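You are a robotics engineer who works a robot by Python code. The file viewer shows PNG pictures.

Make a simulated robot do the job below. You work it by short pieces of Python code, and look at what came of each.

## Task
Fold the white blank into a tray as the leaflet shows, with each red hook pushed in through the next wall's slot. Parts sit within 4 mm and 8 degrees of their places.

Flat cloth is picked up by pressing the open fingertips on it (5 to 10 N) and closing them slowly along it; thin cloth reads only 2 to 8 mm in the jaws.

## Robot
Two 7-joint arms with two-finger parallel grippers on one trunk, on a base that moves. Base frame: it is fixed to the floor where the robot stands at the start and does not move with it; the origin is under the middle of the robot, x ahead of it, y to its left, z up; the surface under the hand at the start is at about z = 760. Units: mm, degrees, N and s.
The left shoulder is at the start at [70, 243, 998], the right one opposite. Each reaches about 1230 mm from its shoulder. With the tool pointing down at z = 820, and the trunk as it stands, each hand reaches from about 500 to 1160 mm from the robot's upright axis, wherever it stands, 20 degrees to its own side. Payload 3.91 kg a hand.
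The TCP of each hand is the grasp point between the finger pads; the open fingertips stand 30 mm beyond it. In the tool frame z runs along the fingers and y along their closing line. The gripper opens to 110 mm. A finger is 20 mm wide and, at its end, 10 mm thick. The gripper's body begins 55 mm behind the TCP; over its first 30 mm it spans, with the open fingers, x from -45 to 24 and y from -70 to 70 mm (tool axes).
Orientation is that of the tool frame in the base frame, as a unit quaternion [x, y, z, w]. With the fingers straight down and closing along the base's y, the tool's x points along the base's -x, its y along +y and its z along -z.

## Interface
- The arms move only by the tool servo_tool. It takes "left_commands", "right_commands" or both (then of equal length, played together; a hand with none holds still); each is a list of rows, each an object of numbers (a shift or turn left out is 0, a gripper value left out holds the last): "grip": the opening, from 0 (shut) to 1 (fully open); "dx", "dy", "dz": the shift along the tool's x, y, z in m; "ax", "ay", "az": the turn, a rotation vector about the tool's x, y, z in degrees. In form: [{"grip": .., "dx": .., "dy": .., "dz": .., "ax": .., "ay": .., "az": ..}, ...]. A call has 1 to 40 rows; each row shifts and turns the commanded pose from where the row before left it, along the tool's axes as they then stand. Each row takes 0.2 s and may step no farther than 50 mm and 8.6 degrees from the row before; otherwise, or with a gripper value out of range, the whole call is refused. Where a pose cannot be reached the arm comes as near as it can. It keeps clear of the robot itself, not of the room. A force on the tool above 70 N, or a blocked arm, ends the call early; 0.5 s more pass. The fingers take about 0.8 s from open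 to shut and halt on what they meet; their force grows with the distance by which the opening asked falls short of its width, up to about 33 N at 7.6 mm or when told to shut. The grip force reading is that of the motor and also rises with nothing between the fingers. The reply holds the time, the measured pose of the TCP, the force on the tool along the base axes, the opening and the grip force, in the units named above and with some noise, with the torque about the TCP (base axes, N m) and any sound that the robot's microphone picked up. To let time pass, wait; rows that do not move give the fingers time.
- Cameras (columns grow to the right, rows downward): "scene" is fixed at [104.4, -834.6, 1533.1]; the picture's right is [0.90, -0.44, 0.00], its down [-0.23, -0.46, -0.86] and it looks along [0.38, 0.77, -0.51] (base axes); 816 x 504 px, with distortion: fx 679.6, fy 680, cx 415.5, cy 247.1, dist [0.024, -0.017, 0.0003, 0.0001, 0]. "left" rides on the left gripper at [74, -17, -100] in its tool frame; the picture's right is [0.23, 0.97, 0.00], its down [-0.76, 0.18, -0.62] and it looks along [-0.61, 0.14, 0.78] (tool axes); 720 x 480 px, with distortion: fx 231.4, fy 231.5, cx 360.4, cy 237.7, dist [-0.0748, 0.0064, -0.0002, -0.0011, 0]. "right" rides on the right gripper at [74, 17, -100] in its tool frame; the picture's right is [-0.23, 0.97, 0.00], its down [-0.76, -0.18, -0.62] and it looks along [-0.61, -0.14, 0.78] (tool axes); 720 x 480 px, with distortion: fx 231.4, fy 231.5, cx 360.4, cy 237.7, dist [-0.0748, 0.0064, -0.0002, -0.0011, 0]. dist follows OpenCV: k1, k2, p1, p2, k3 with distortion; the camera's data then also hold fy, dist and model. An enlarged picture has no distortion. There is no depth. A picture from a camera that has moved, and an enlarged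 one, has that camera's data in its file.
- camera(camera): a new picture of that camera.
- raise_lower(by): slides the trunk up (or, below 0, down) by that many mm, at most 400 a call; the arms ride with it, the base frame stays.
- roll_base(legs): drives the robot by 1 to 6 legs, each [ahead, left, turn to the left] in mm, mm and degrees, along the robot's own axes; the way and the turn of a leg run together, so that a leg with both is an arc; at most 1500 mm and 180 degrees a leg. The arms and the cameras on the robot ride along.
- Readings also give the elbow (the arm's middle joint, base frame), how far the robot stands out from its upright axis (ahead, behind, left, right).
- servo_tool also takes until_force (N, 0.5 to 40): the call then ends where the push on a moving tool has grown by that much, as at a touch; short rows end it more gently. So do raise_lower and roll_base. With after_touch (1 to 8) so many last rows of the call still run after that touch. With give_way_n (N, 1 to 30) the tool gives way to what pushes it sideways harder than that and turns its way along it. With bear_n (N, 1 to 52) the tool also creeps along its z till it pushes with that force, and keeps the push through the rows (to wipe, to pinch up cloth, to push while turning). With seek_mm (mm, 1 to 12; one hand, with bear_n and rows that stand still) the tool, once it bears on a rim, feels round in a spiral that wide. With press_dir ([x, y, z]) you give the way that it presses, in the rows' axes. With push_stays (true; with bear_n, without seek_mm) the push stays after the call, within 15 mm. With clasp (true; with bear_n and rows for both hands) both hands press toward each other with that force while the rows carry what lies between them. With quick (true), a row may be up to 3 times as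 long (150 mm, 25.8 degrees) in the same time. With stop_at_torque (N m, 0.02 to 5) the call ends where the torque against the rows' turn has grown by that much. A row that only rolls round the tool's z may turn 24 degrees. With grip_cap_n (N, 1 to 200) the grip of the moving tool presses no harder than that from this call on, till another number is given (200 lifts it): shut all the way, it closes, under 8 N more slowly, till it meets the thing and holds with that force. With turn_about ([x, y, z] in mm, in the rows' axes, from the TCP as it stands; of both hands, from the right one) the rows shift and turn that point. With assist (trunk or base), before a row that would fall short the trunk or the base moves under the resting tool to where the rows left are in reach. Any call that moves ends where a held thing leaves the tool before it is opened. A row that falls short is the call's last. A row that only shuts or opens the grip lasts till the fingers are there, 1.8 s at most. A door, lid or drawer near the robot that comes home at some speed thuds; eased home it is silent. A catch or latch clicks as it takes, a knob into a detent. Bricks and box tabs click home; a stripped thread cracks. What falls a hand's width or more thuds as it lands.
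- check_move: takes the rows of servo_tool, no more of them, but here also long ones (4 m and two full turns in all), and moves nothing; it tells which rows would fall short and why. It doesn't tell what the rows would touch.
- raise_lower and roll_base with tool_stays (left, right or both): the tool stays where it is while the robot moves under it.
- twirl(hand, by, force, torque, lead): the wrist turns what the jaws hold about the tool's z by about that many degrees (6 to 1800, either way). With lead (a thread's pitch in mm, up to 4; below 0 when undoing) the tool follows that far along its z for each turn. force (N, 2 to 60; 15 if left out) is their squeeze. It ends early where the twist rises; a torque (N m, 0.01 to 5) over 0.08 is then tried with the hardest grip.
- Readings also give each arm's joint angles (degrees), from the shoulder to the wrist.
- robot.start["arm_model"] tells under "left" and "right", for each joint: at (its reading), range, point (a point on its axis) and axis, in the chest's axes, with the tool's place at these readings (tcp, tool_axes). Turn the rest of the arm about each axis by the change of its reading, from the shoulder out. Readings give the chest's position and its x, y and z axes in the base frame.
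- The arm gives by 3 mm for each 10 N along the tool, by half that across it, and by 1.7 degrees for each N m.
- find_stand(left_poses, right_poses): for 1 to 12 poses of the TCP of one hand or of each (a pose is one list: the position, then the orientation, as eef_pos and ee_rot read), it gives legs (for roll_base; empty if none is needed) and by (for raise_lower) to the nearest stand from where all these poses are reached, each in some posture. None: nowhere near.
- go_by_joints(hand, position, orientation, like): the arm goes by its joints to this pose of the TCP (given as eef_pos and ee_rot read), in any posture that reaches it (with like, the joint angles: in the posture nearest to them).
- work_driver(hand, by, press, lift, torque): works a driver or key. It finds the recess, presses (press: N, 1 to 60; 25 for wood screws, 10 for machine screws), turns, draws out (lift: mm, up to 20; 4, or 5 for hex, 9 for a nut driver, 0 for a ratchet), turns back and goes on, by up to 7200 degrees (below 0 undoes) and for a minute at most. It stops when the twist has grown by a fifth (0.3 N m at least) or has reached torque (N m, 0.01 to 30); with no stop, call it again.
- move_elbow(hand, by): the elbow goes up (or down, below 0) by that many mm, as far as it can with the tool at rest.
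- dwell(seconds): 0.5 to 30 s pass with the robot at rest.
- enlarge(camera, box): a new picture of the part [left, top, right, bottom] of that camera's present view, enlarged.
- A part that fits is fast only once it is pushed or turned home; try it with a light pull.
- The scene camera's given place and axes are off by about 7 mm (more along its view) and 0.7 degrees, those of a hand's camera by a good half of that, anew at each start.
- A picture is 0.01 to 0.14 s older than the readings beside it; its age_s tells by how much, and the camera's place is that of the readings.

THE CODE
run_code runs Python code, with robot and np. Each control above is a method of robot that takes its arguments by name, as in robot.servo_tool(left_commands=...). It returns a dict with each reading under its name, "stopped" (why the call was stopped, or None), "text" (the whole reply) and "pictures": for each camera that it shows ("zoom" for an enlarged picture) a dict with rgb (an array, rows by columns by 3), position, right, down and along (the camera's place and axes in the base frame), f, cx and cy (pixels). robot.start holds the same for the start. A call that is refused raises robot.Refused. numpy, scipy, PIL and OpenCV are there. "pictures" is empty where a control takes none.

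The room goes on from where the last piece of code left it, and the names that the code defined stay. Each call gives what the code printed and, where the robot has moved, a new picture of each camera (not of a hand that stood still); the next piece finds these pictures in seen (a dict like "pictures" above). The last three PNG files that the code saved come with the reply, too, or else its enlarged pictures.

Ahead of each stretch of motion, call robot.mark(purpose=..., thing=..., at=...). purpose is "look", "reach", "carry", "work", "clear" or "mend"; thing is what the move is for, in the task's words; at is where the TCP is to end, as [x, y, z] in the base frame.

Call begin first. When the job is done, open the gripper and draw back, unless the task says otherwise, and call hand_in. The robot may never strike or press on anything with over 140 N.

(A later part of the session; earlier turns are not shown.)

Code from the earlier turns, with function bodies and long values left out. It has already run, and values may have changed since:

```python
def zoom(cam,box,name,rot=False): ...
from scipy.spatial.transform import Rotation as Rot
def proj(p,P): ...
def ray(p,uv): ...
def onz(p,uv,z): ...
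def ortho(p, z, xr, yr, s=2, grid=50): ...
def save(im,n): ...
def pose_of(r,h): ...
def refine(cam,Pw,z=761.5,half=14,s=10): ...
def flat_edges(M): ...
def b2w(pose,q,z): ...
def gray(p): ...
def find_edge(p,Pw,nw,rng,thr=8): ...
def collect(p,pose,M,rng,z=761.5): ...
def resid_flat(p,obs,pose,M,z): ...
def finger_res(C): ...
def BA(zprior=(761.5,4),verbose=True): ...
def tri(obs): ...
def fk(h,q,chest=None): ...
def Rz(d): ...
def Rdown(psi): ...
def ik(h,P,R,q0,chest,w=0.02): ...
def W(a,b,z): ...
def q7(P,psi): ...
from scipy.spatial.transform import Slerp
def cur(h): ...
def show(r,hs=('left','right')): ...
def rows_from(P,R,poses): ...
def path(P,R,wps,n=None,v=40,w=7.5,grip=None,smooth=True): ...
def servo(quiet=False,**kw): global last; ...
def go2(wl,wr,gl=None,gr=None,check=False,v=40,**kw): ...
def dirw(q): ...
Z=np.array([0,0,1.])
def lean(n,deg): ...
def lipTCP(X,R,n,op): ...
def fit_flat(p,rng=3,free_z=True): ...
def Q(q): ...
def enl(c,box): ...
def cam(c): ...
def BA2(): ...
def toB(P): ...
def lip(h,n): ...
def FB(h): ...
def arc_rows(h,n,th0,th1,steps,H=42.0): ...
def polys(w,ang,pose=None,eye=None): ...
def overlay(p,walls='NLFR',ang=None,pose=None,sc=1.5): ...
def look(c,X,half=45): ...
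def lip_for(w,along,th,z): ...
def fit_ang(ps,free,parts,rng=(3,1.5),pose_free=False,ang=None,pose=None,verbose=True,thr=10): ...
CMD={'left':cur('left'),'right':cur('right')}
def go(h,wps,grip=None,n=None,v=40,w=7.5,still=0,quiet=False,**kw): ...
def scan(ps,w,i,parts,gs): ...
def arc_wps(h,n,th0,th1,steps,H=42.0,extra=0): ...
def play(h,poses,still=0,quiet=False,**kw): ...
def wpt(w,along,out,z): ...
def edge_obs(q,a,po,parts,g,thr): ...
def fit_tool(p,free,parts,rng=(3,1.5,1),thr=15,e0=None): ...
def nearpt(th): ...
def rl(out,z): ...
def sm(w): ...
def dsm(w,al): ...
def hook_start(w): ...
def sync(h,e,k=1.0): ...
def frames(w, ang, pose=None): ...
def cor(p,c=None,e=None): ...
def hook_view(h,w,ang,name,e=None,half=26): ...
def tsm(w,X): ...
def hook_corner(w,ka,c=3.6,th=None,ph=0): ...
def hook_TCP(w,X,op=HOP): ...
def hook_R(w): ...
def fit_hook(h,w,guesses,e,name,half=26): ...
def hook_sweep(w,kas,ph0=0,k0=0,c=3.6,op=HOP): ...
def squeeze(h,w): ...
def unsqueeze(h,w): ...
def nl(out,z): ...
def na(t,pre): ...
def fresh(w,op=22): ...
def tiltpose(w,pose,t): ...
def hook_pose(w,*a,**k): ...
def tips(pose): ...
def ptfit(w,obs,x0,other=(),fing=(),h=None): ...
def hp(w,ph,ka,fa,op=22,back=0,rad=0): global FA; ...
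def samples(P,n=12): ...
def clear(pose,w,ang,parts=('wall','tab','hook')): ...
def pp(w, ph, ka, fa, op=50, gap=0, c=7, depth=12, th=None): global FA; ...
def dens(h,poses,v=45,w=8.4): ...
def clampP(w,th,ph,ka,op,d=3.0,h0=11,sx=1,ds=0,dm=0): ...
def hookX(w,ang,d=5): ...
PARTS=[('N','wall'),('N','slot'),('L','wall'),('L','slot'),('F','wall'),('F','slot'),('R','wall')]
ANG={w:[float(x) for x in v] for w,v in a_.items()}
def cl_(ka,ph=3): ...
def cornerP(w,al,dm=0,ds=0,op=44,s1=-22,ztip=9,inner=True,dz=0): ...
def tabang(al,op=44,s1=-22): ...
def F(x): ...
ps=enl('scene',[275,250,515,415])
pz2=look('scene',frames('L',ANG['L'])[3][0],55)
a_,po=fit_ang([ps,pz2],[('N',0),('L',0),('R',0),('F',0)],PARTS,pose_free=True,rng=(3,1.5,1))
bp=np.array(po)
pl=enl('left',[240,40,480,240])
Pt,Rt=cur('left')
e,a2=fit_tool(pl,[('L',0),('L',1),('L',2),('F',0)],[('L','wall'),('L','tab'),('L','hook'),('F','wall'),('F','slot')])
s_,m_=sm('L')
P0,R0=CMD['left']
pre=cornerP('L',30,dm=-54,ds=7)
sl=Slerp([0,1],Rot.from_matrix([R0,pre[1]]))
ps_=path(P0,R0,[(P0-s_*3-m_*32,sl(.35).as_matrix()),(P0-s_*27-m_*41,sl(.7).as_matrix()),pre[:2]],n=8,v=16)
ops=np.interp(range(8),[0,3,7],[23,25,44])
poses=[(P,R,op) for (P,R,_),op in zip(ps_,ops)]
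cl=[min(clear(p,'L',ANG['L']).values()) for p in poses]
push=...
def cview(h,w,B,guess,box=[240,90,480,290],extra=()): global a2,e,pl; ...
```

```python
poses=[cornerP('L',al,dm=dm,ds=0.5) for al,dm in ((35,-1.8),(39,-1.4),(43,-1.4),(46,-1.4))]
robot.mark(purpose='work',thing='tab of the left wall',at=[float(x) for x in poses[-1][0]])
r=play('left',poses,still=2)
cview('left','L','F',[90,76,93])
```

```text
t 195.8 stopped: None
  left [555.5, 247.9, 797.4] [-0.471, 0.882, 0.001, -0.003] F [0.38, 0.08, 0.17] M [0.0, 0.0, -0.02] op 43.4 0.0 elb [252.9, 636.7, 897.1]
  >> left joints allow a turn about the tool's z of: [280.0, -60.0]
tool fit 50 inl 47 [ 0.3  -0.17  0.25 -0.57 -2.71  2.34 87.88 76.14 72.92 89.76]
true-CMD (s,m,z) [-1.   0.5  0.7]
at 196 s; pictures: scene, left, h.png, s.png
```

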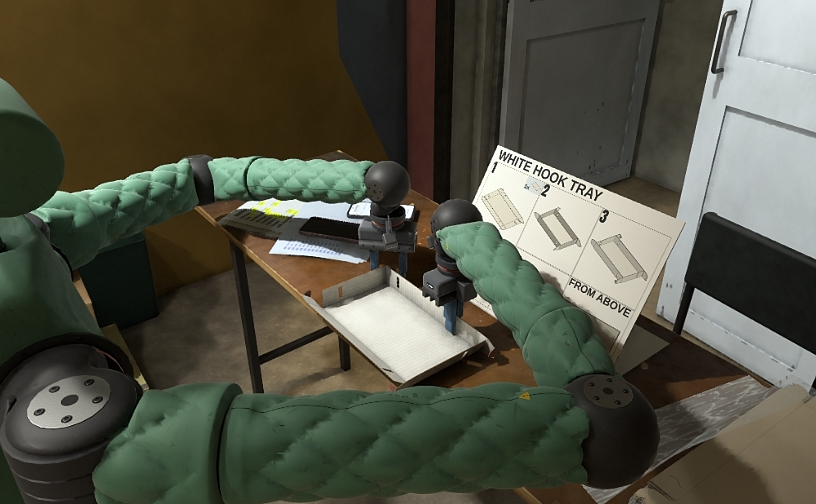

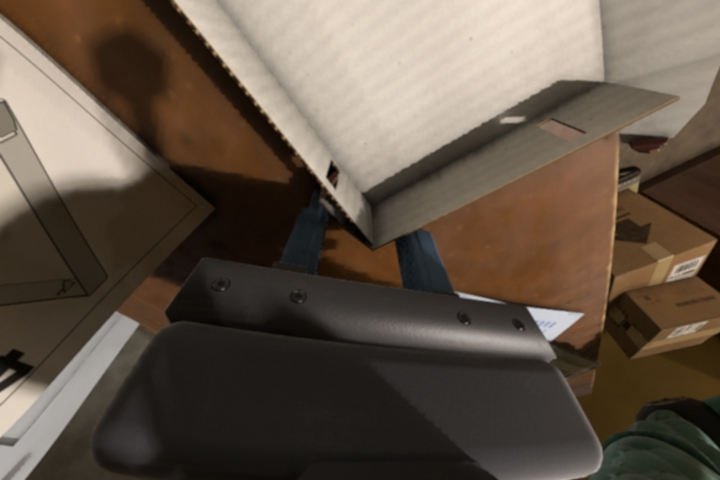

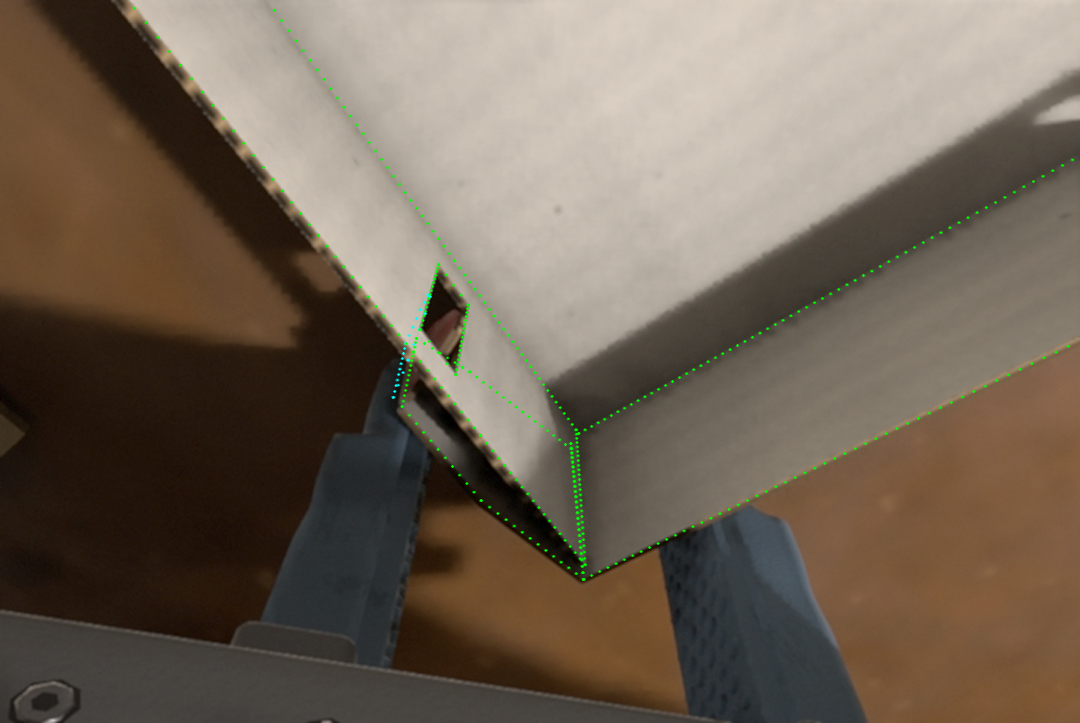

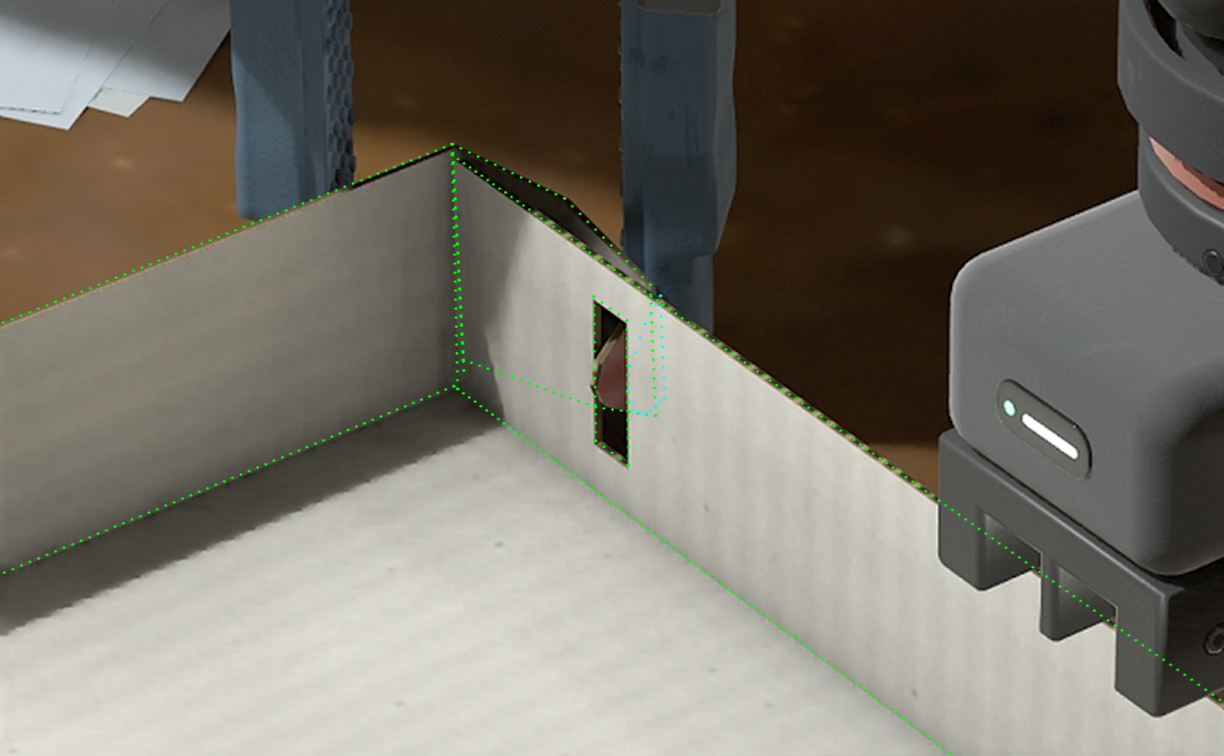

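```python
poses=[cornerP('L',al,dm=dm,ds=ds) for al,dm,ds in ((49,-0.8,0.3),(53,-0.6,0),(56,-0.6,-0.3),(58,-0.6,-0.6))]
robot.mark(purpose='work',thing='tab of the left wall',at=[float(x) for x in poses[-1][0]])
r=play('left',poses,still=2)
cview('left','L','F',[90,89,93])
print(r['text'])
```

```text
t 197.2 stopped: None
  left [553.4, 241.3, 796.0] [-0.377, 0.926, 0.0, -0.001] F [1.58, 1.21, -0.59] M [0.07, 0.04, 0.04] op 43.4 0.7 elb [255.9, 634.4, 901.7]
  >> left joints allow a turn about the tool's z of: [270.0, -70.0]
  >> heard: click
tool fit 56 inl 46 [ 0.51  1.83 -0.16  3.42  0.02  4.1  87.43 84.06 84.23 87.01]
true-CMD (s,m,z) [ 3.4 -0.6  1.1]
t: 197.2
left_eef_pos: [553.4, 241.3, 796.0]
left_ee_rot: [-0.377, 0.926, 0.0, -0.001]
left_wrist_force: [1.2, 0.7, -0.7]
left_mean force: [1.58, 1.21, -0.59]
left_moment: [0.07, 0.04, 0.04]
left_opening: 43.4
left_gripper_force: 0.7
left_joint angles: [75.9, 39.6, -72.9, 112.0, 82.4, -101.1, 102.5]
left_elbow: [255.9, 634.4, 901.7]
right_eef_pos: [597.0, 44.9, 796.9]
right_ee_rot: [0.626, 0.78, -0.002, -0.002]
right_wrist_force: [-3.0, -1.9, 2.3]
right_mean force: [-2.14, -1.29, 1.3]
right_moment: [-0.02, 0.05, 0.31]
right_opening: 0.5
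right_gripper_force: 31.9
right_joint angles: [90.7, 38.8, -91.2, 110.7, -89.9, 88.9, -18.9]
right_elbow: [495.7, -447.1, 1003.6]
left joints allow a turn about the tool's z of: [270.0, -70.0]
trunk travel left (down, up): [-443.0, 497.0]
robot x, y, heading: [-120.5, -14.7, 11.9]
stands out: [771.0, 270.0, 648.0, 630.0]
chest position: [-109.3, -11.2, 997.6]
chest axes: [[0.979, 0.2035, -0.0101], [-0.2035, 0.9791, -0.0001], [0.0099, 0.0022, 0.9999]]
heard: click
at 197 s; pictures: scene, left, h.png, s.png
```

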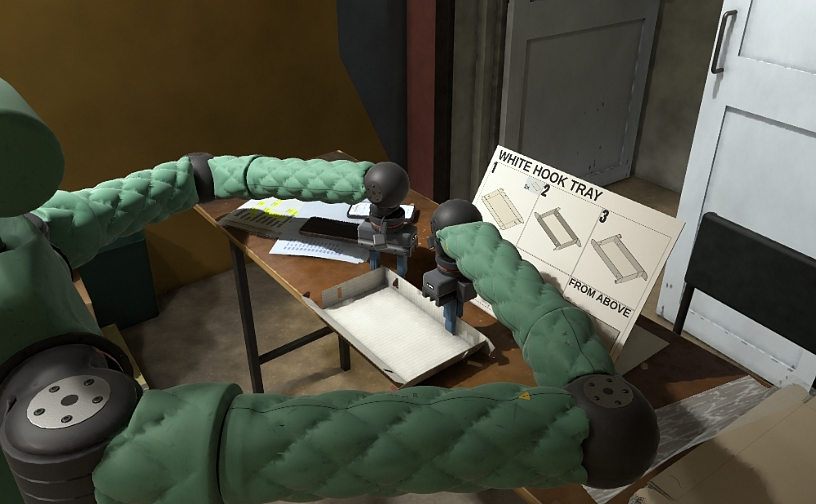

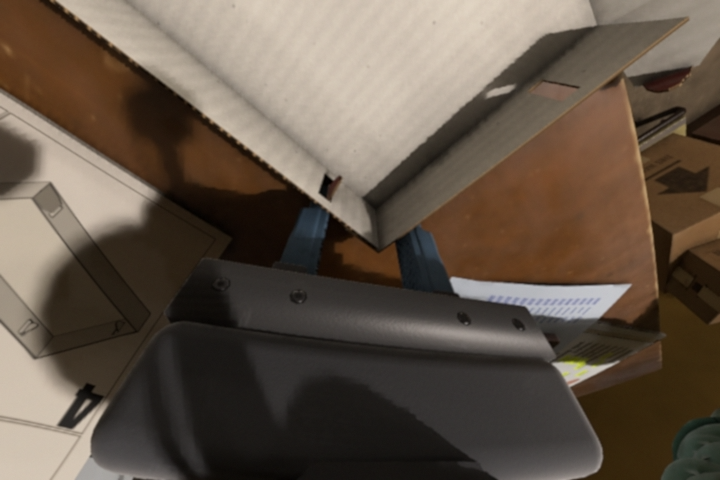

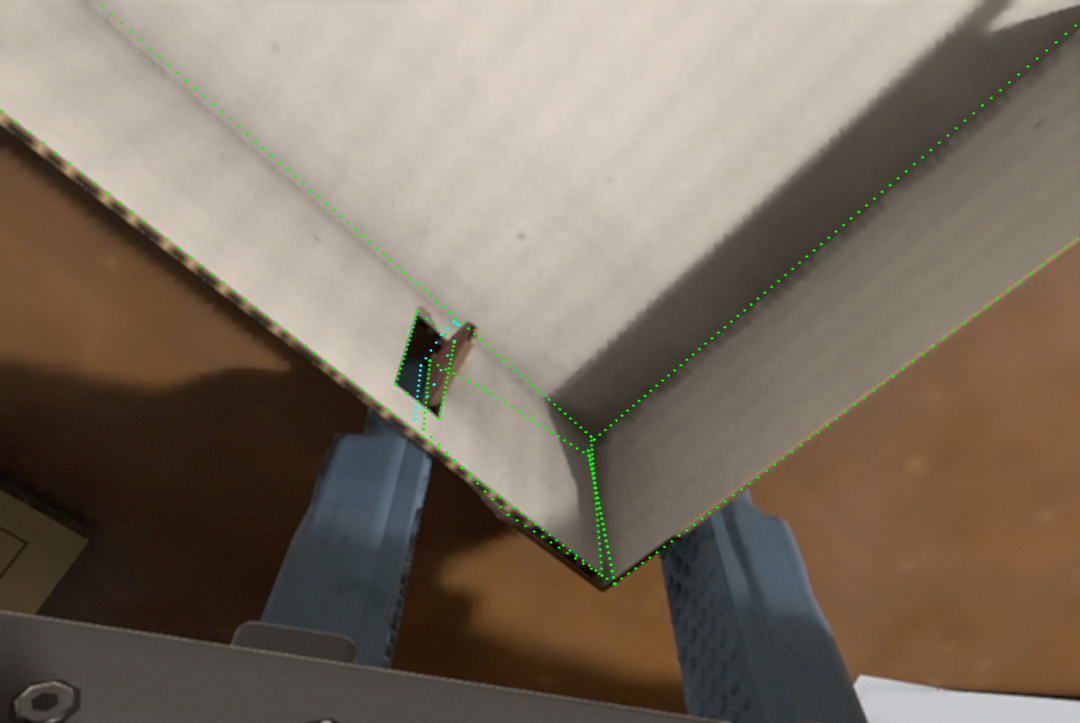

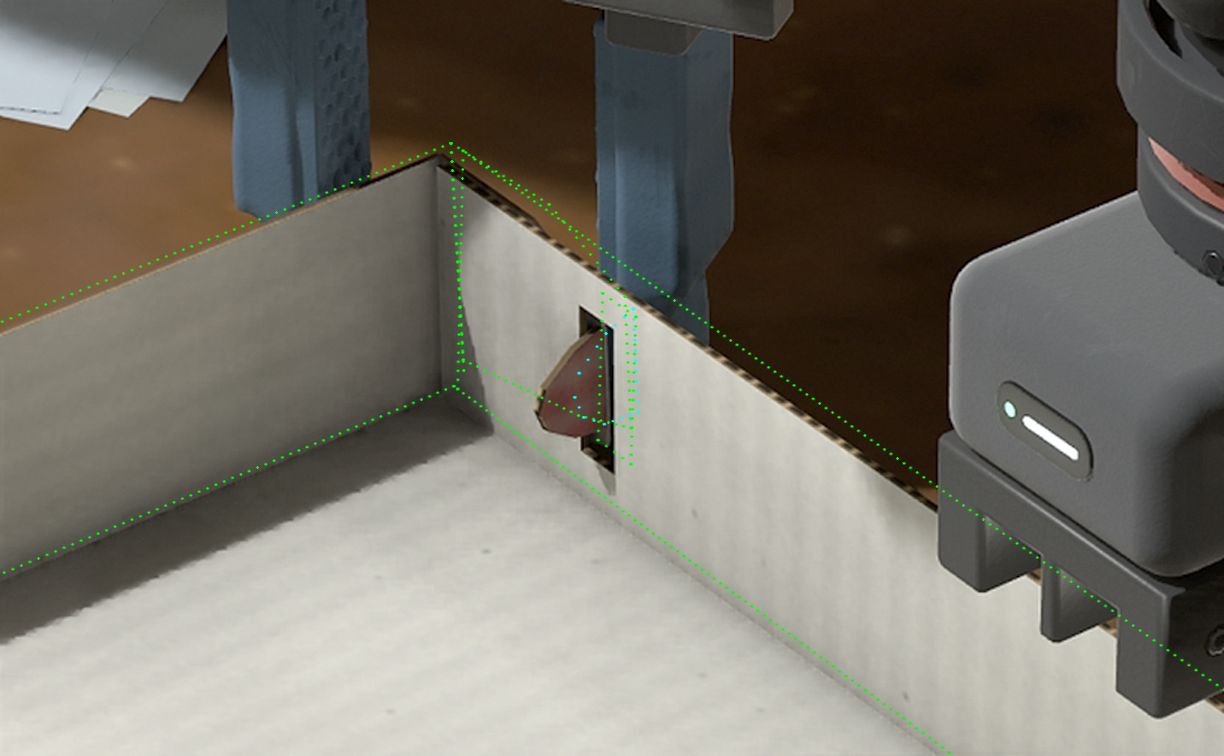

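```python
P0,R0=CMD['left']; xb=-R0[:,0]
poses=[(P0+xb*1,R0,50),(P0+xb*4+Z*3,R0,50),(P0+xb*6+Z*20,R0,50),(P0+xb*6+Z*42,R0@Rz(4),48)]
robot.mark(purpose='clear',thing='tab of the left wall',at=[float(x) for x in poses[-1][0]])
r=play('left',poses)
ANG['L']=[88,88,93]; ANG['F'][0]=90.5
ps=enl('scene',[275,250,515,415]); pz2=look('scene',frames('L',ANG['L'])[3][0],55)
a_,po=fit_ang([ps,pz2],[('N',0),('L',0),('R',0),('F',0)],PARTS,pose_free=True,rng=(3,1.5,1)); bp=np.array(po); yaw=bp[2]
cview('left','L','F',[88,88,93],box=[240,110,480,290])
```

```text
t 198.7 stopped: None
  left [556.3, 244.6, 838.4] [-0.344, 0.939, 0.001, 0.001] F [0.2, 0.7, -0.2] M [0.0, 0.03, 0.05] op 49.8 0.1 elb [261.5, 638.0, 935.4]
  >> left joints allow a turn about the tool's z of: [270.0, -70.0]
fit 183 inl 170 {'N0': 40.1, 'L0': 89.3, 'R0': 65.2, 'F0': 90.9} [508.04  98.54  12.29]
tool fit 53 inl 42 [ 0.16 -0.02  0.1  -0.36 -2.07  9.94 84.93 83.48 82.21 87.92]
true-CMD (s,m,z) [-2.3  1.2  7.3]
at 199 s; pictures: scene, left, h.png, s.png
```

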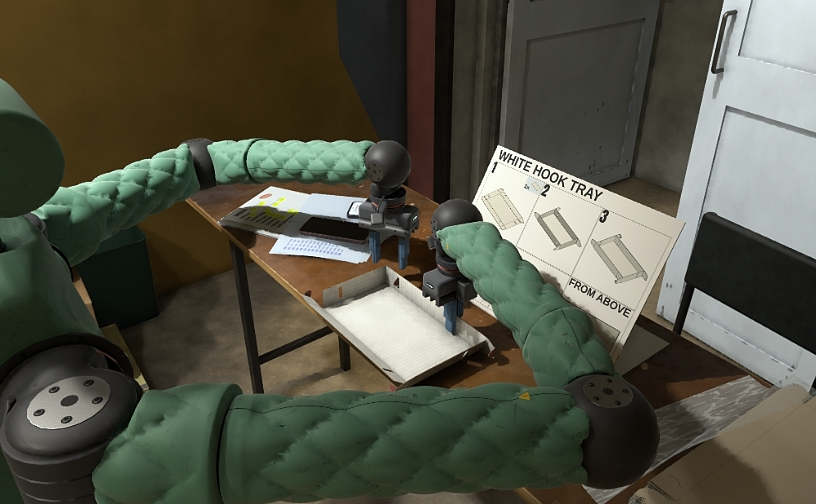

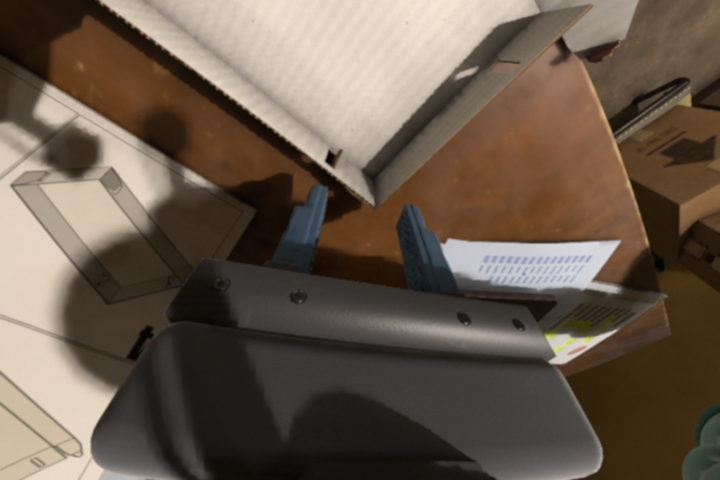

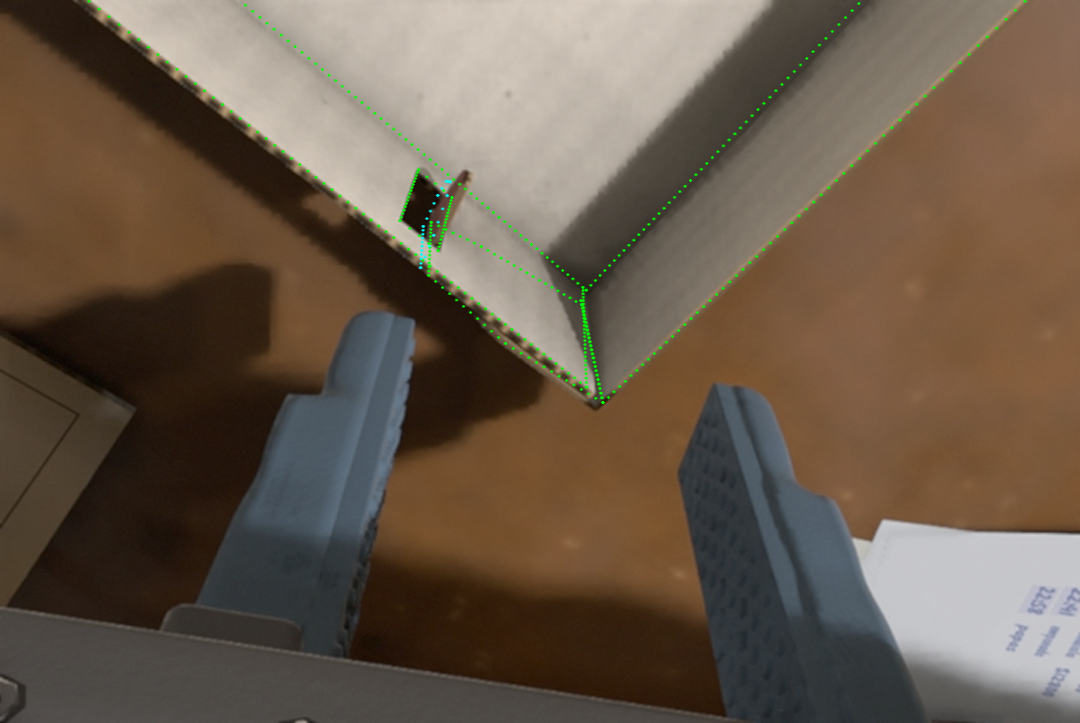

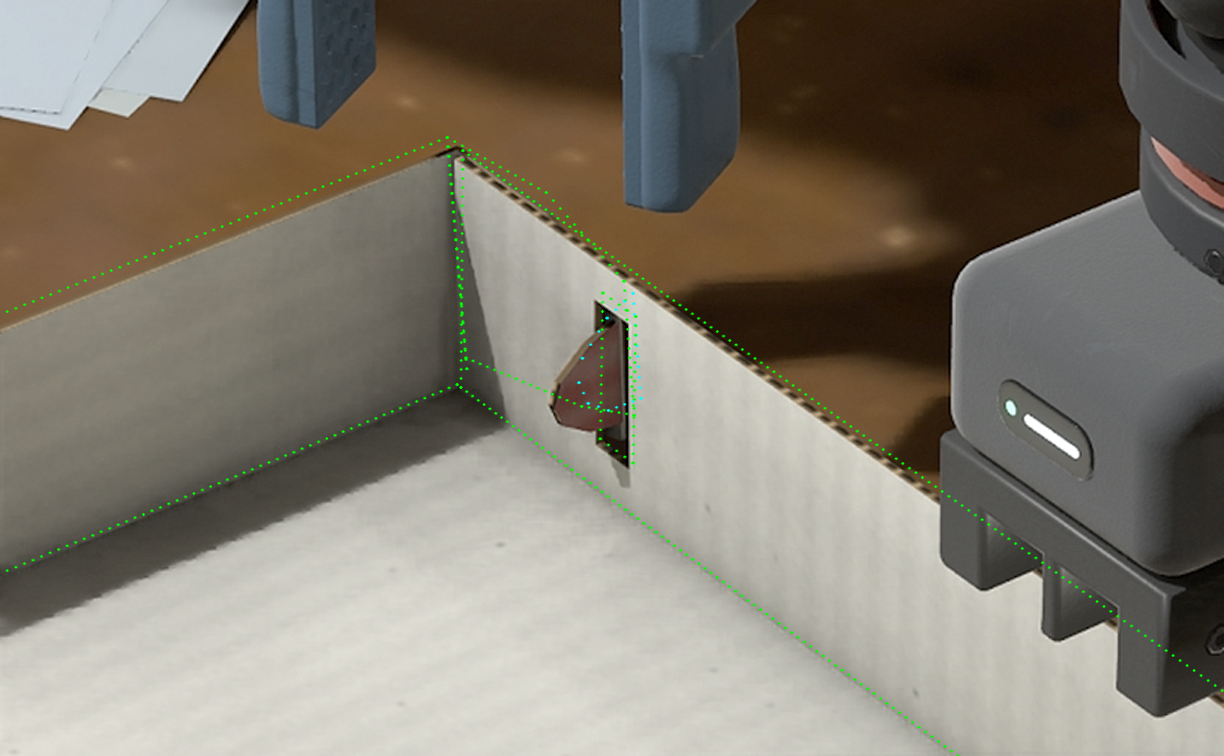

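```python
ANG['L']=[89.3,90,93]; ANG['N']=[40.2,4.7,100.]; ANG['R'][0]=65.2; s_,m_=sm('N')
def solve(w,p,a0):
    a=list(a0)
    while a[0]<100 and min(clear(p,w,a,('wall',)).values())<-0.05: a[0]+=1
    while a[1]<100 and min(clear(p,w,a,('tab',)).values())<-0.05: a[1]+=1
    return a
def nP(th,al,ds,zt): return cornerP('N',al,dm=-(42*np.cos(np.radians(th))+1.6*np.sin(np.radians(th)))+1.6,ds=ds,ztip=zt)
preN=cornerP('N',4,dm=-41,ds=1,ztip=2)
pushN=[nP(*x) for x in ((40,4,1,1),(47,6,1,5),(55,10,1,8.5),(63,15,1,11),(71,20,.7,12.5),(78,25,.4,13),(84,29,0,13),(87,32,0,13))]
a=list(ANG['N']); print(clear(preN,'N',a),tips(preN).round(0))
for p in pushN:
    a=solve('N',p,[a[0],max(4,a[1]-15),100]); print(a,tips(p)[:,0].max().round(1),tsm('N',polys('N',a)['hook'][3]).round(1))
P0,R0=CMD['left']; sl=Slerp([0,1],Rot.from_matrix([R0,preN[1]]))
up=preN[0]+Z*48+m_*8
ps_=path(P0,R0,[((P0+up)/2+Z*10,sl(.5).as_matrix()),(up,sl(.95).as_matrix()),(preN[0]+Z*28,preN[1]),preN[:2]],n=11,v=30)
travel=[(P,R,44) for P,R,_ in ps_]
print([(min(min(clear(p,w,ANG[w]).values()) for w in 'NLF')) for p in travel])
print(robot.check_move(left_commands=rows_from(P0,R0,travel+pushN+[cornerP('N',58,ztip=13)]))['text'])
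```

```text
{'+wall': 9.2, '+tab': 22.5, '+hook': 63.1, '-wall': 23.1, '-tab': 8.8, '-hook': 18.9} [[-138.  122.    2.]
 [-118.  121.    2.]
 [-139.  112.    2.]
 [-119.  111.    2.]
 [-135.  166.    2.]
 [-115.  165.    2.]
 [-135.  176.    2.]
 [-115.  175.    2.]]
[41.2, 4, 100] -105.2 [35.6 -4.7 27.1]
[48.2, 9, 100] -99.9 [34.1  0.7 29.5]
[55.2, 19, 100] -91.7 [30.2  8.7 32.4]
[63.2, 28, 100] -82.2 [26.  16.9 32.9]
[71.2, 37, 100] -72.4 [21.1 24.6 31.4]
[78.2, 46, 100] -63.2 [15.7 30.8 28.8]
[84.2, 53, 100] -55.5 [11.2 35.2 25.6]
[87.2, 58, 100] -50.9 [ 7.9 37.2 23.7]
[7.6, 9.6, 11.6, 13.6, 15.6, 14.3, 12.8, 15.2, 22.5, 8.5, 8.8]
left hand would fall short: row 6, 7, 8, 9, 10, 11, 12, 13, 14, 15, 16, 17, 18, 19, 20 (row 6: joint 3, 7 at its end (1 is at the shoulder); short by 7.0 mm and 4.0 degrees; another posture of the arm reaches the last pose; with assist the robot looks for a place from which the rows are in reach)
at 199 s; pictures: scene
```

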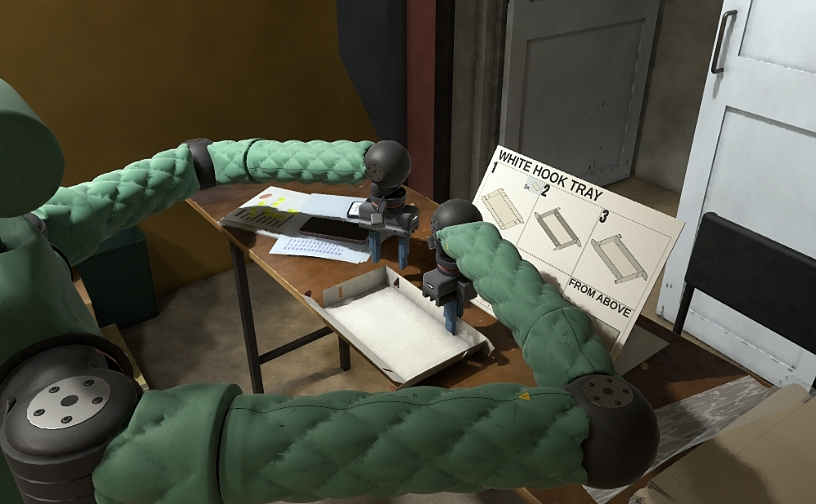

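```python
def nP(th,al,ds,zt): return cornerP('N',al,dm=-(42*np.cos(np.radians(th))+1.6*np.sin(np.radians(th)))+1.6,ds=ds,ztip=zt,inner=False)
preN=cornerP('N',4,dm=-39,ds=1,ztip=4,inner=False)
pushN=[nP(*x) for x in ((40,4,1,3),(47,6,1,7),(55,10,1,10.5),(63,15,1,13),(71,20,.7,14),(78,25,.4,14),(84,29,0,14),(86,31,0,14))]
sl=Slerp([0,1],Rot.from_matrix([R0,preN[1]]))
up=preN[0]+Z*46+m_*8
ps_=path(P0,R0,[((P0+up)/2+Z*10,sl(.5).as_matrix()),(up,sl(.95).as_matrix()),(preN[0]+Z*28,preN[1]),preN[:2]],n=11,v=30)
travel=[(P,R,44) for P,R,_ in ps_]
print([(min(min(clear(p,w,ANG[w]).values()) for w in 'NLF')) for p in travel])
print(robot.check_move(left_commands=rows_from(P0,R0,travel+pushN+[cornerP('N',58,ztip=13,inner=False)]))['text'])
```

```text
[7.8, 13.7, 17.2, 20.6, 22.4, 22.5, 23.0, 22.4, 11.8, 6.8, 6.8]
every row is in reach
at 199 s; pictures: scene
```

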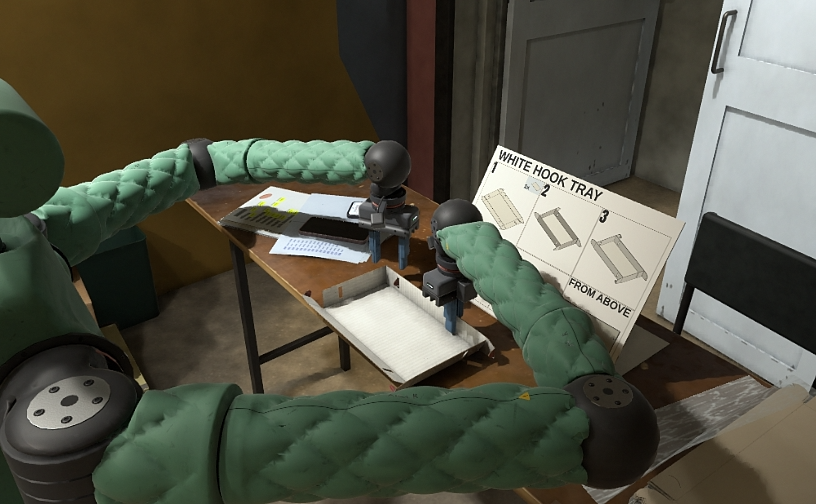

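```python
robot.mark(purpose='reach',thing='near wall and its tab',at=[float(x) for x in preN[0]])
r=play('left',travel)
if not r['stopped'] and np.linalg.norm(np.array(r['left_eef_pos'])-preN[0])<6:
    robot.mark(purpose='work',thing='near wall and its tab',at=[float(x) for x in pushN[-1][0]])
    r=play('left',pushN,still=2,until_force=9)
    show(r,['right'])
ANG['N']=[86,56,100]
ps=enl('scene',[275,250,515,415]); pz2=look('scene',frames('N',ANG['N'])[3][0]+Z*20,45)
a_,po=fit_ang([ps,pz2],[('N',0),('L',0),('R',0),('F',0)],PARTS,pose_free=True,rng=(4,2,1))
save(overlay(pz2,walls='NL',ang=a_,pose=po),'s.png'); save(overlay(ps,ang=a_,pose=po),'s2.png')
pl=enl('left',[260,130,460,290]); save(overlay(pl,walls='',ang=a_,pose=po),'h.png')
```

```text
t 201.2 stopped: None
  left [355.0, 213.7, 793.9] [-0.073, 0.997, 0.001, 0.002] F [0.6, 1.0, 0.1] M [-0.01, 0.01, -0.03] op 43.6 0.1 elb [195.7, 688.3, 928.1]
  >> left joints allow a turn about the tool's z of: [250.0, -90.0]
t 203.9 stopped: None
  left [400.4, 223.0, 801.5] [0.164, 0.986, 0.0, -0.002] F [-1.29, 1.18, 0.69] M [0.01, 0.03, 0.0] op 43.6 0.3 elb [205.1, 679.6, 931.1]
  >> left joints allow a turn about the tool's z of: [220.0, -120.0]
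t 203.9 stopped: None
  right [597.8, 46.8, 795.8] [0.63, 0.777, 0.0, -0.002] F [1.69, -0.9, 1.44] M [0.05, 0.0, -0.13] op 0.5 31.8 elb [497.5, -446.9, 1001.4]
  >> left joints allow a turn about the tool's z of: [220.0, -120.0]
fit 145 inl 134 {'N0': 81.8, 'L0': 89.0, 'R0': 66.3, 'F0': 91.0} [509.12  99.05  11.66]
at 204 s; pictures: scene, left, s.png, s2.png, h.png
```

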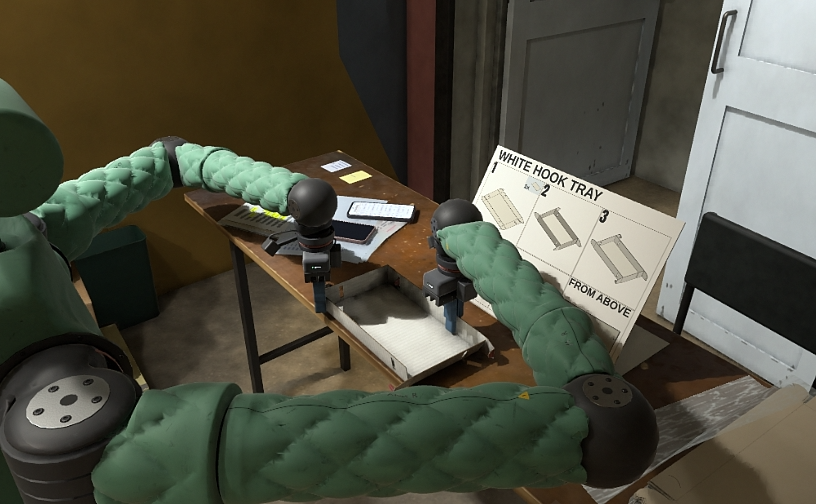

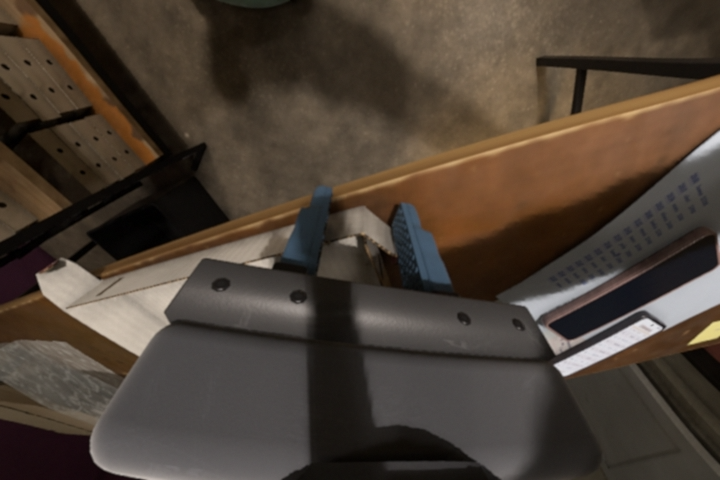

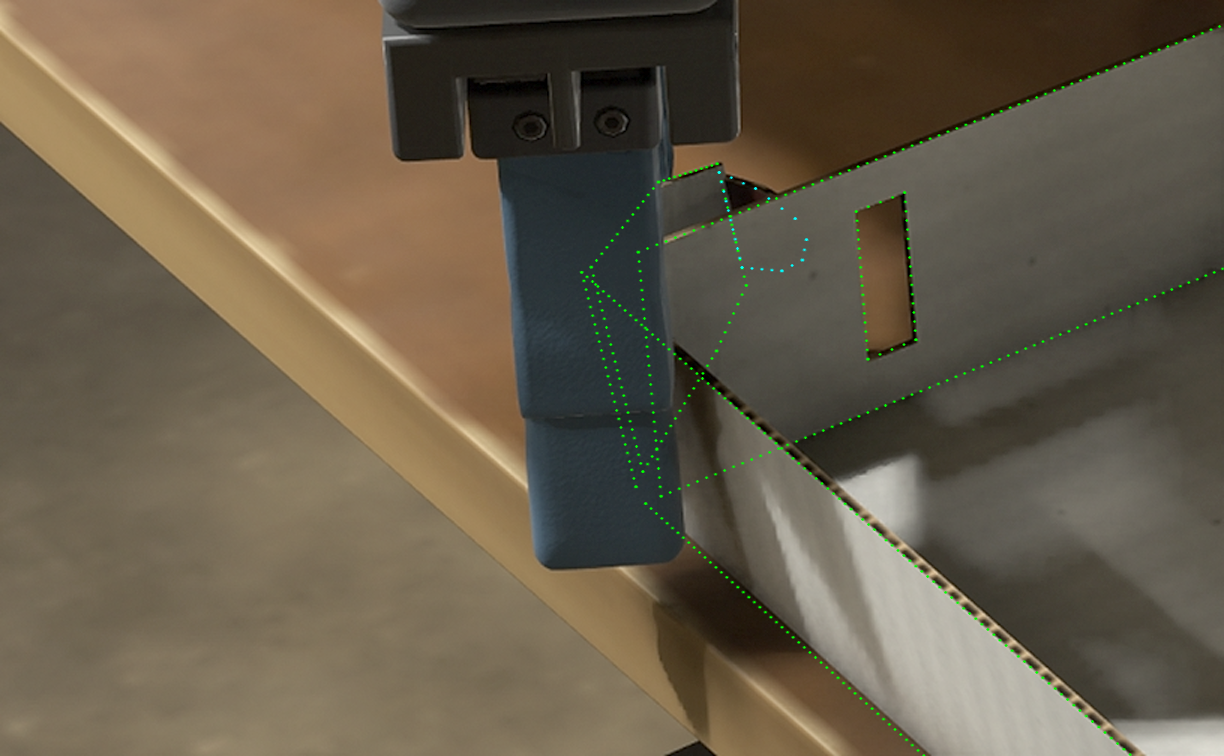

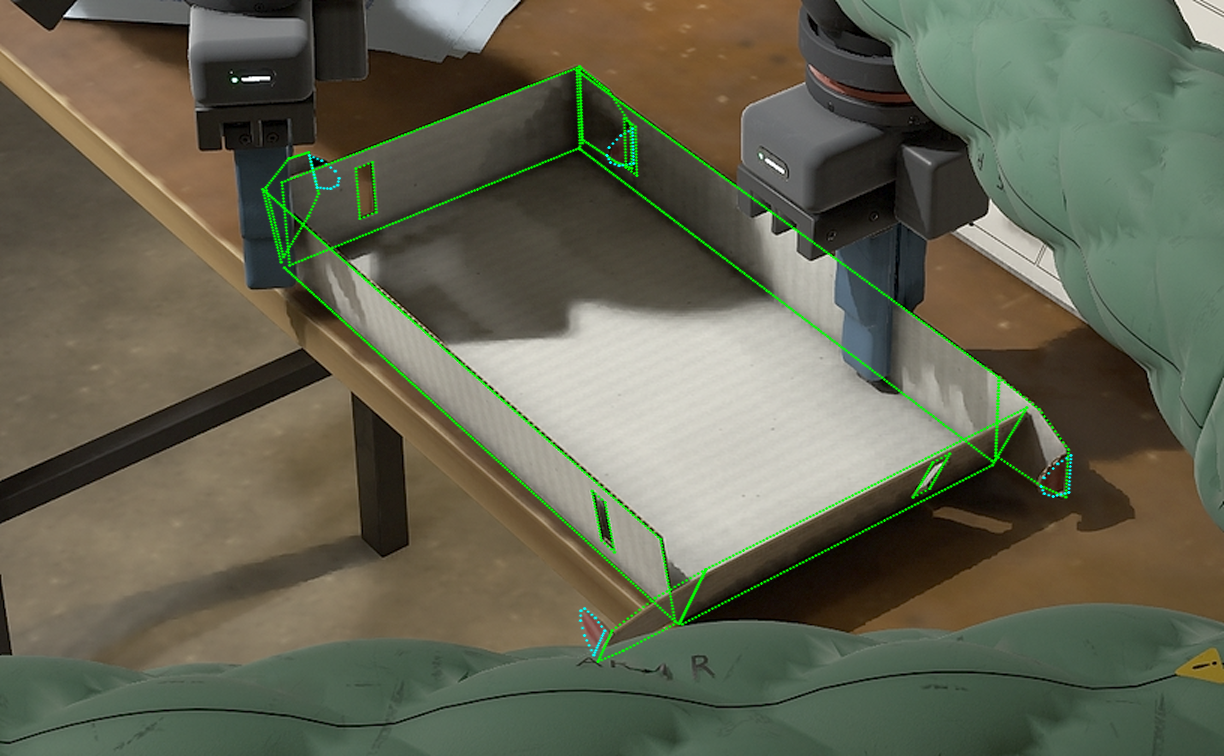

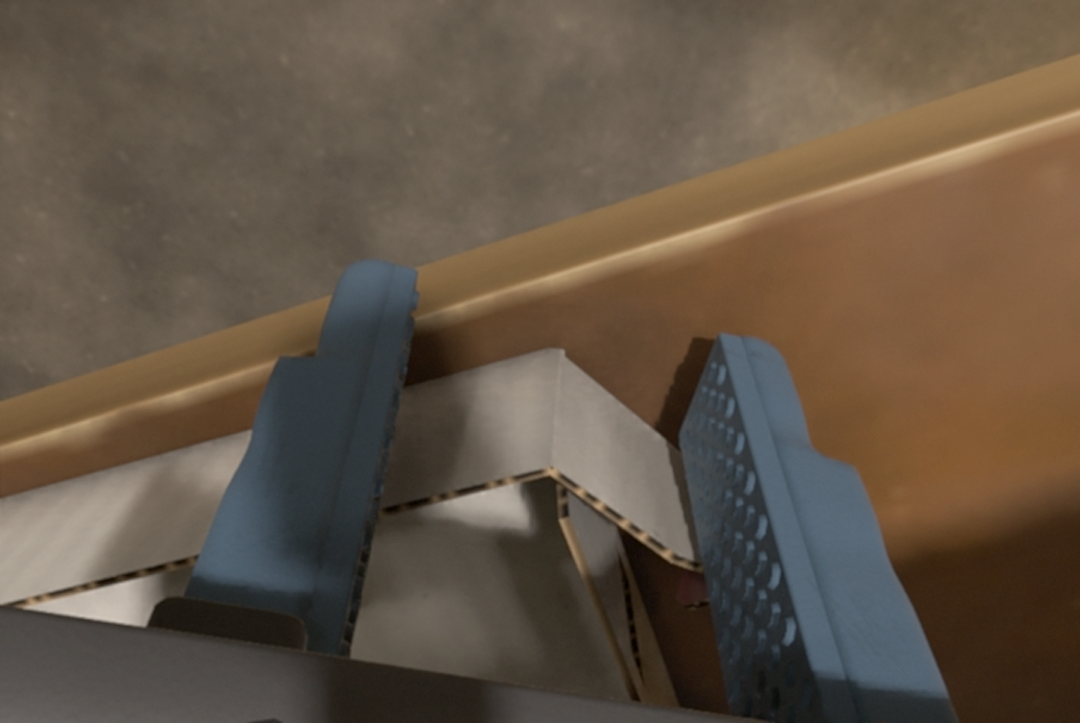

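```python
bp=np.array(po); yaw=bp[2]; s_,m_=sm('N')
for w in 'NLRF': ANG[w][0]=float(a_[w][0])
def where(h,w,al,inner,P=None):
    p=cornerP(w,al,inner=inner,ztip=0); s,m=sm(w); return ((CMD[h][0] if P is None else P)-p[0])@np.stack([s,m,Z],1)
w0=where('left','N',31,False); print(w0,where('left','N',31,False,cur('left')[0]))
q=cor(pl); d=ray(q,(np.array([[551,470.]])+.5)/1.5-.5)[0]; Xh=polys('N',ANG['N'])['tab'][5]; X=q['position']+d*(Xh[2]-q['position'][2])/d[2]; print('seen-model',(X-Xh)@np.stack([s_,m_,Z],1))
dmN=w0[1]+42*np.cos(np.radians(81.8))+0.5; dsN=w0[0]
poses=[cornerP('N',al,dm=dmN+x,ds=dsN,ztip=14,inner=False) for al,x in ((32,-3.5),(33.5,-1),(36,0))]
robot.mark(purpose='work',thing='tab of the near wall',at=[float(x) for x in poses[-1][0]])
r=play('left',poses,still=2,until_force=9)
def sview(w,B,guess,h,box):
    global a_,po,pl,pz2
    ANG[w]=list(guess)
    ps=enl('scene',[275,250,515,415]); pz2=look('scene',frames(w,[90,90,90])[4][0]+Z*20,45)
    a_,po=fit_ang([ps,pz2],[('N',0),('L',0),('R',0),('F',0)],PARTS,pose_free=True,rng=(3,1.5,1))
    save(overlay(pz2,walls=w+B,ang=a_,pose=po),'s.png')
    pl=enl(h,box); save(overlay(pl,walls='',ang=a_,pose=po),'h.png')
sview('N','L',[89,63,100],'left',[280,160,440,290])
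```

```text
[-1.14 -5.66 14.  ] [-0.31 -6.87 11.5 ]
seen-model [ 0.99 -2.73  0.  ]
t 205.3 stopped: None
  left [409.5, 225.3, 801.0] [0.213, 0.977, 0.0, 0.0] F [-1.24, 0.45, -0.22] M [0.02, -0.01, -0.01] op 43.6 0.2 elb [208.9, 680.7, 937.1]
  >> left joints allow a turn about the tool's z of: [210.0, -120.0]
fit 151 inl 140 {'N0': 88.4, 'L0': 89.3, 'R0': 65.6, 'F0': 91.2} [509.66 100.38  11.22]
at 205 s; pictures: scene, left, s.png, h.png
```

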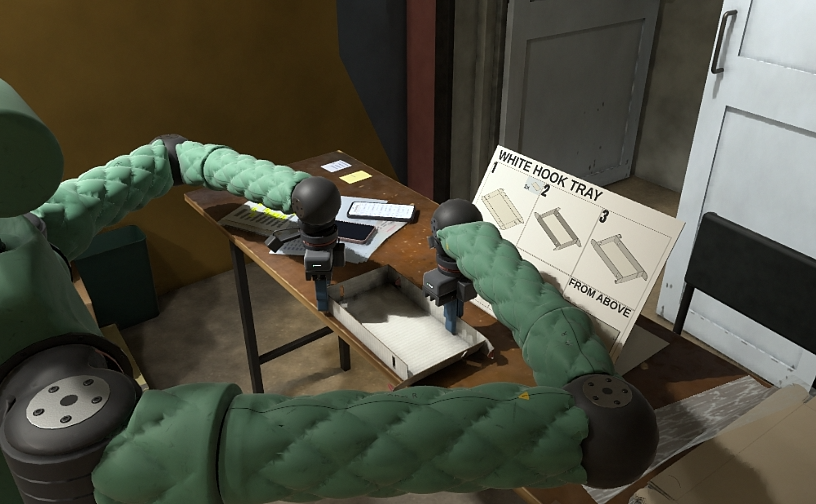

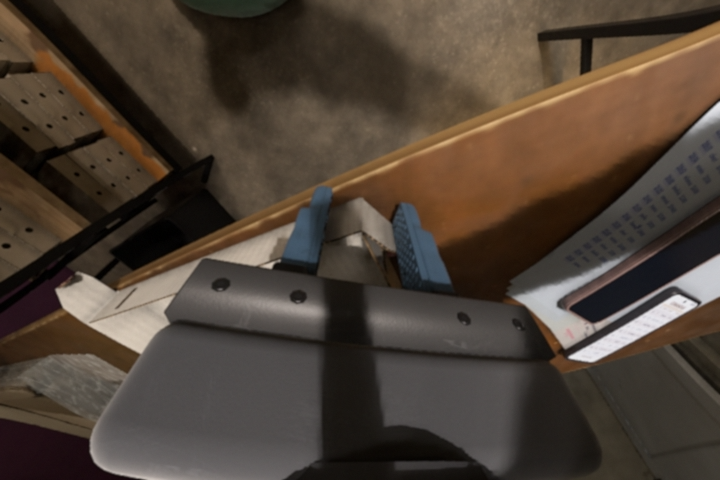

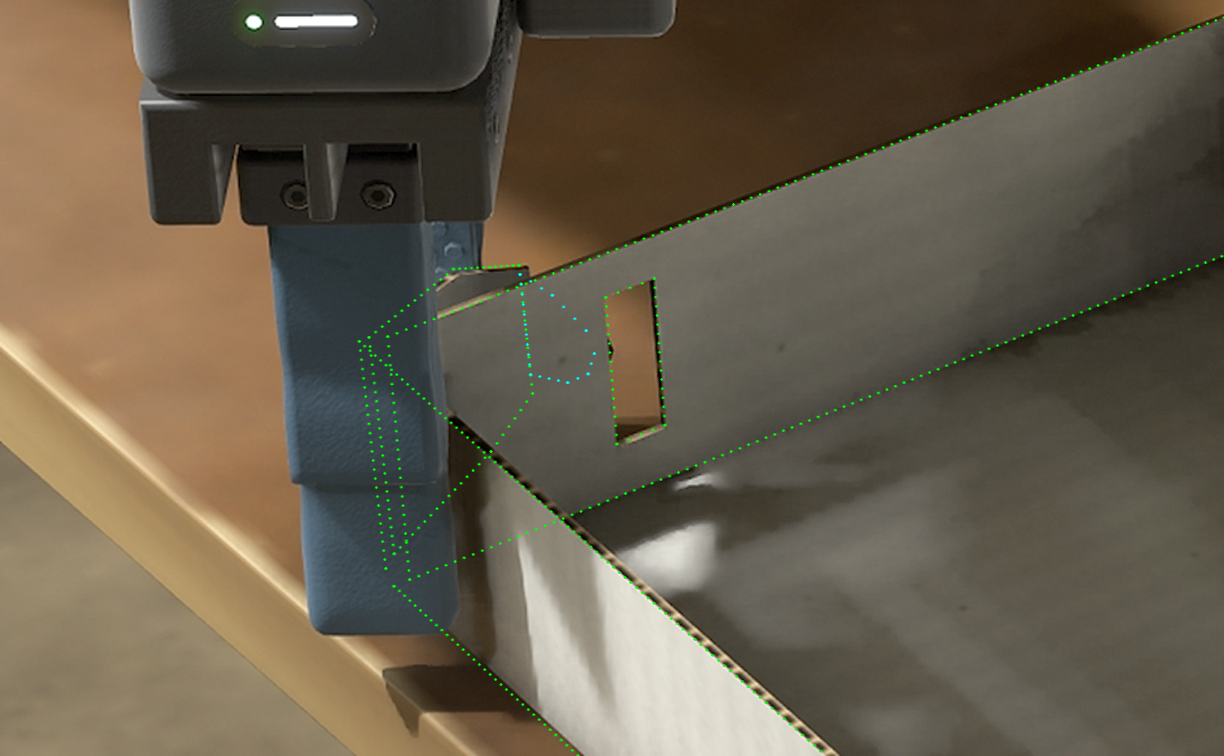

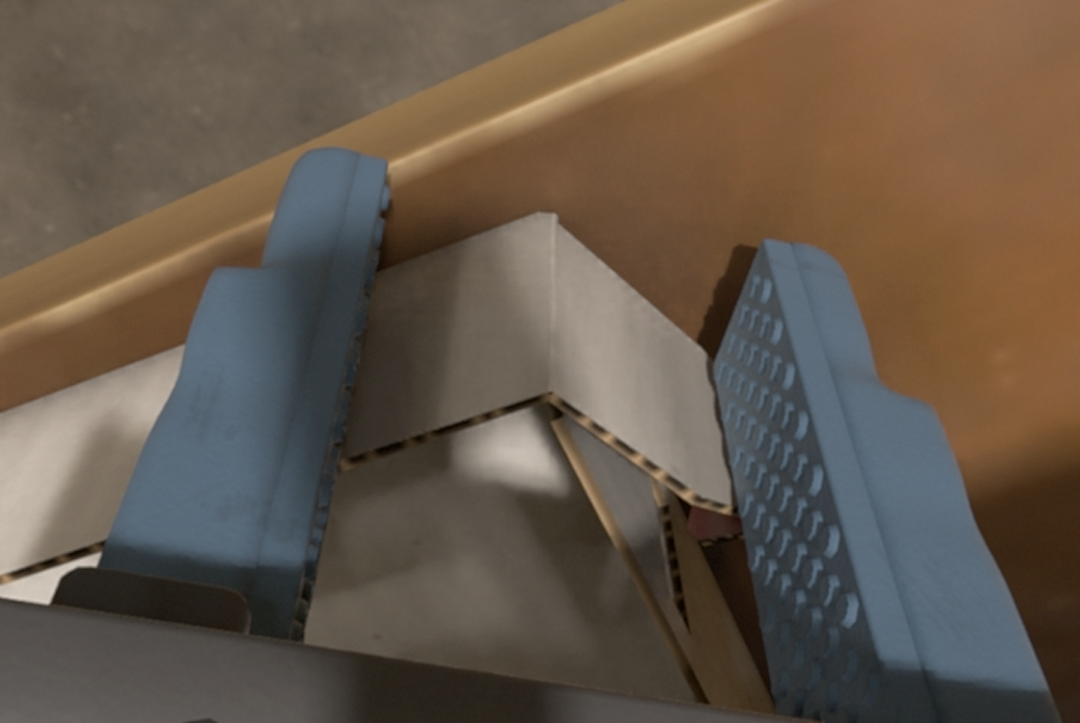

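```python
poses=[cornerP('N',al,dm=dmN+x,ds=dsN+y,ztip=14,inner=False) for al,x,y in ((36,1.5,1),(37,2.5,1.8),(40,2.7,2.0),(44,2.7,2.0))]
robot.mark(purpose='work',thing='tab of the near wall',at=[float(x) for x in poses[-1][0]])
r=play('left',poses,still=2,until_force=9)
sview('N','L',[90,76,100],'left',[280,160,440,290])
```

```text
t 206.9 stopped: None
  left [413.8, 227.1, 802.2] [0.277, 0.961, -0.001, -0.002] F [-2.18, -0.4, -0.01] M [0.03, 0.01, -0.03] op 43.7 0.6 elb [208.9, 680.7, 937.1]
  >> left joints allow a turn about the tool's z of: [210.0, -130.0]
fit 148 inl 139 {'N0': 89.6, 'L0': 90.0, 'R0': 65.6, 'F0': 91.5} [510.46 101.36  10.65]
at 207 s; pictures: scene, left, s.png, h.png
```

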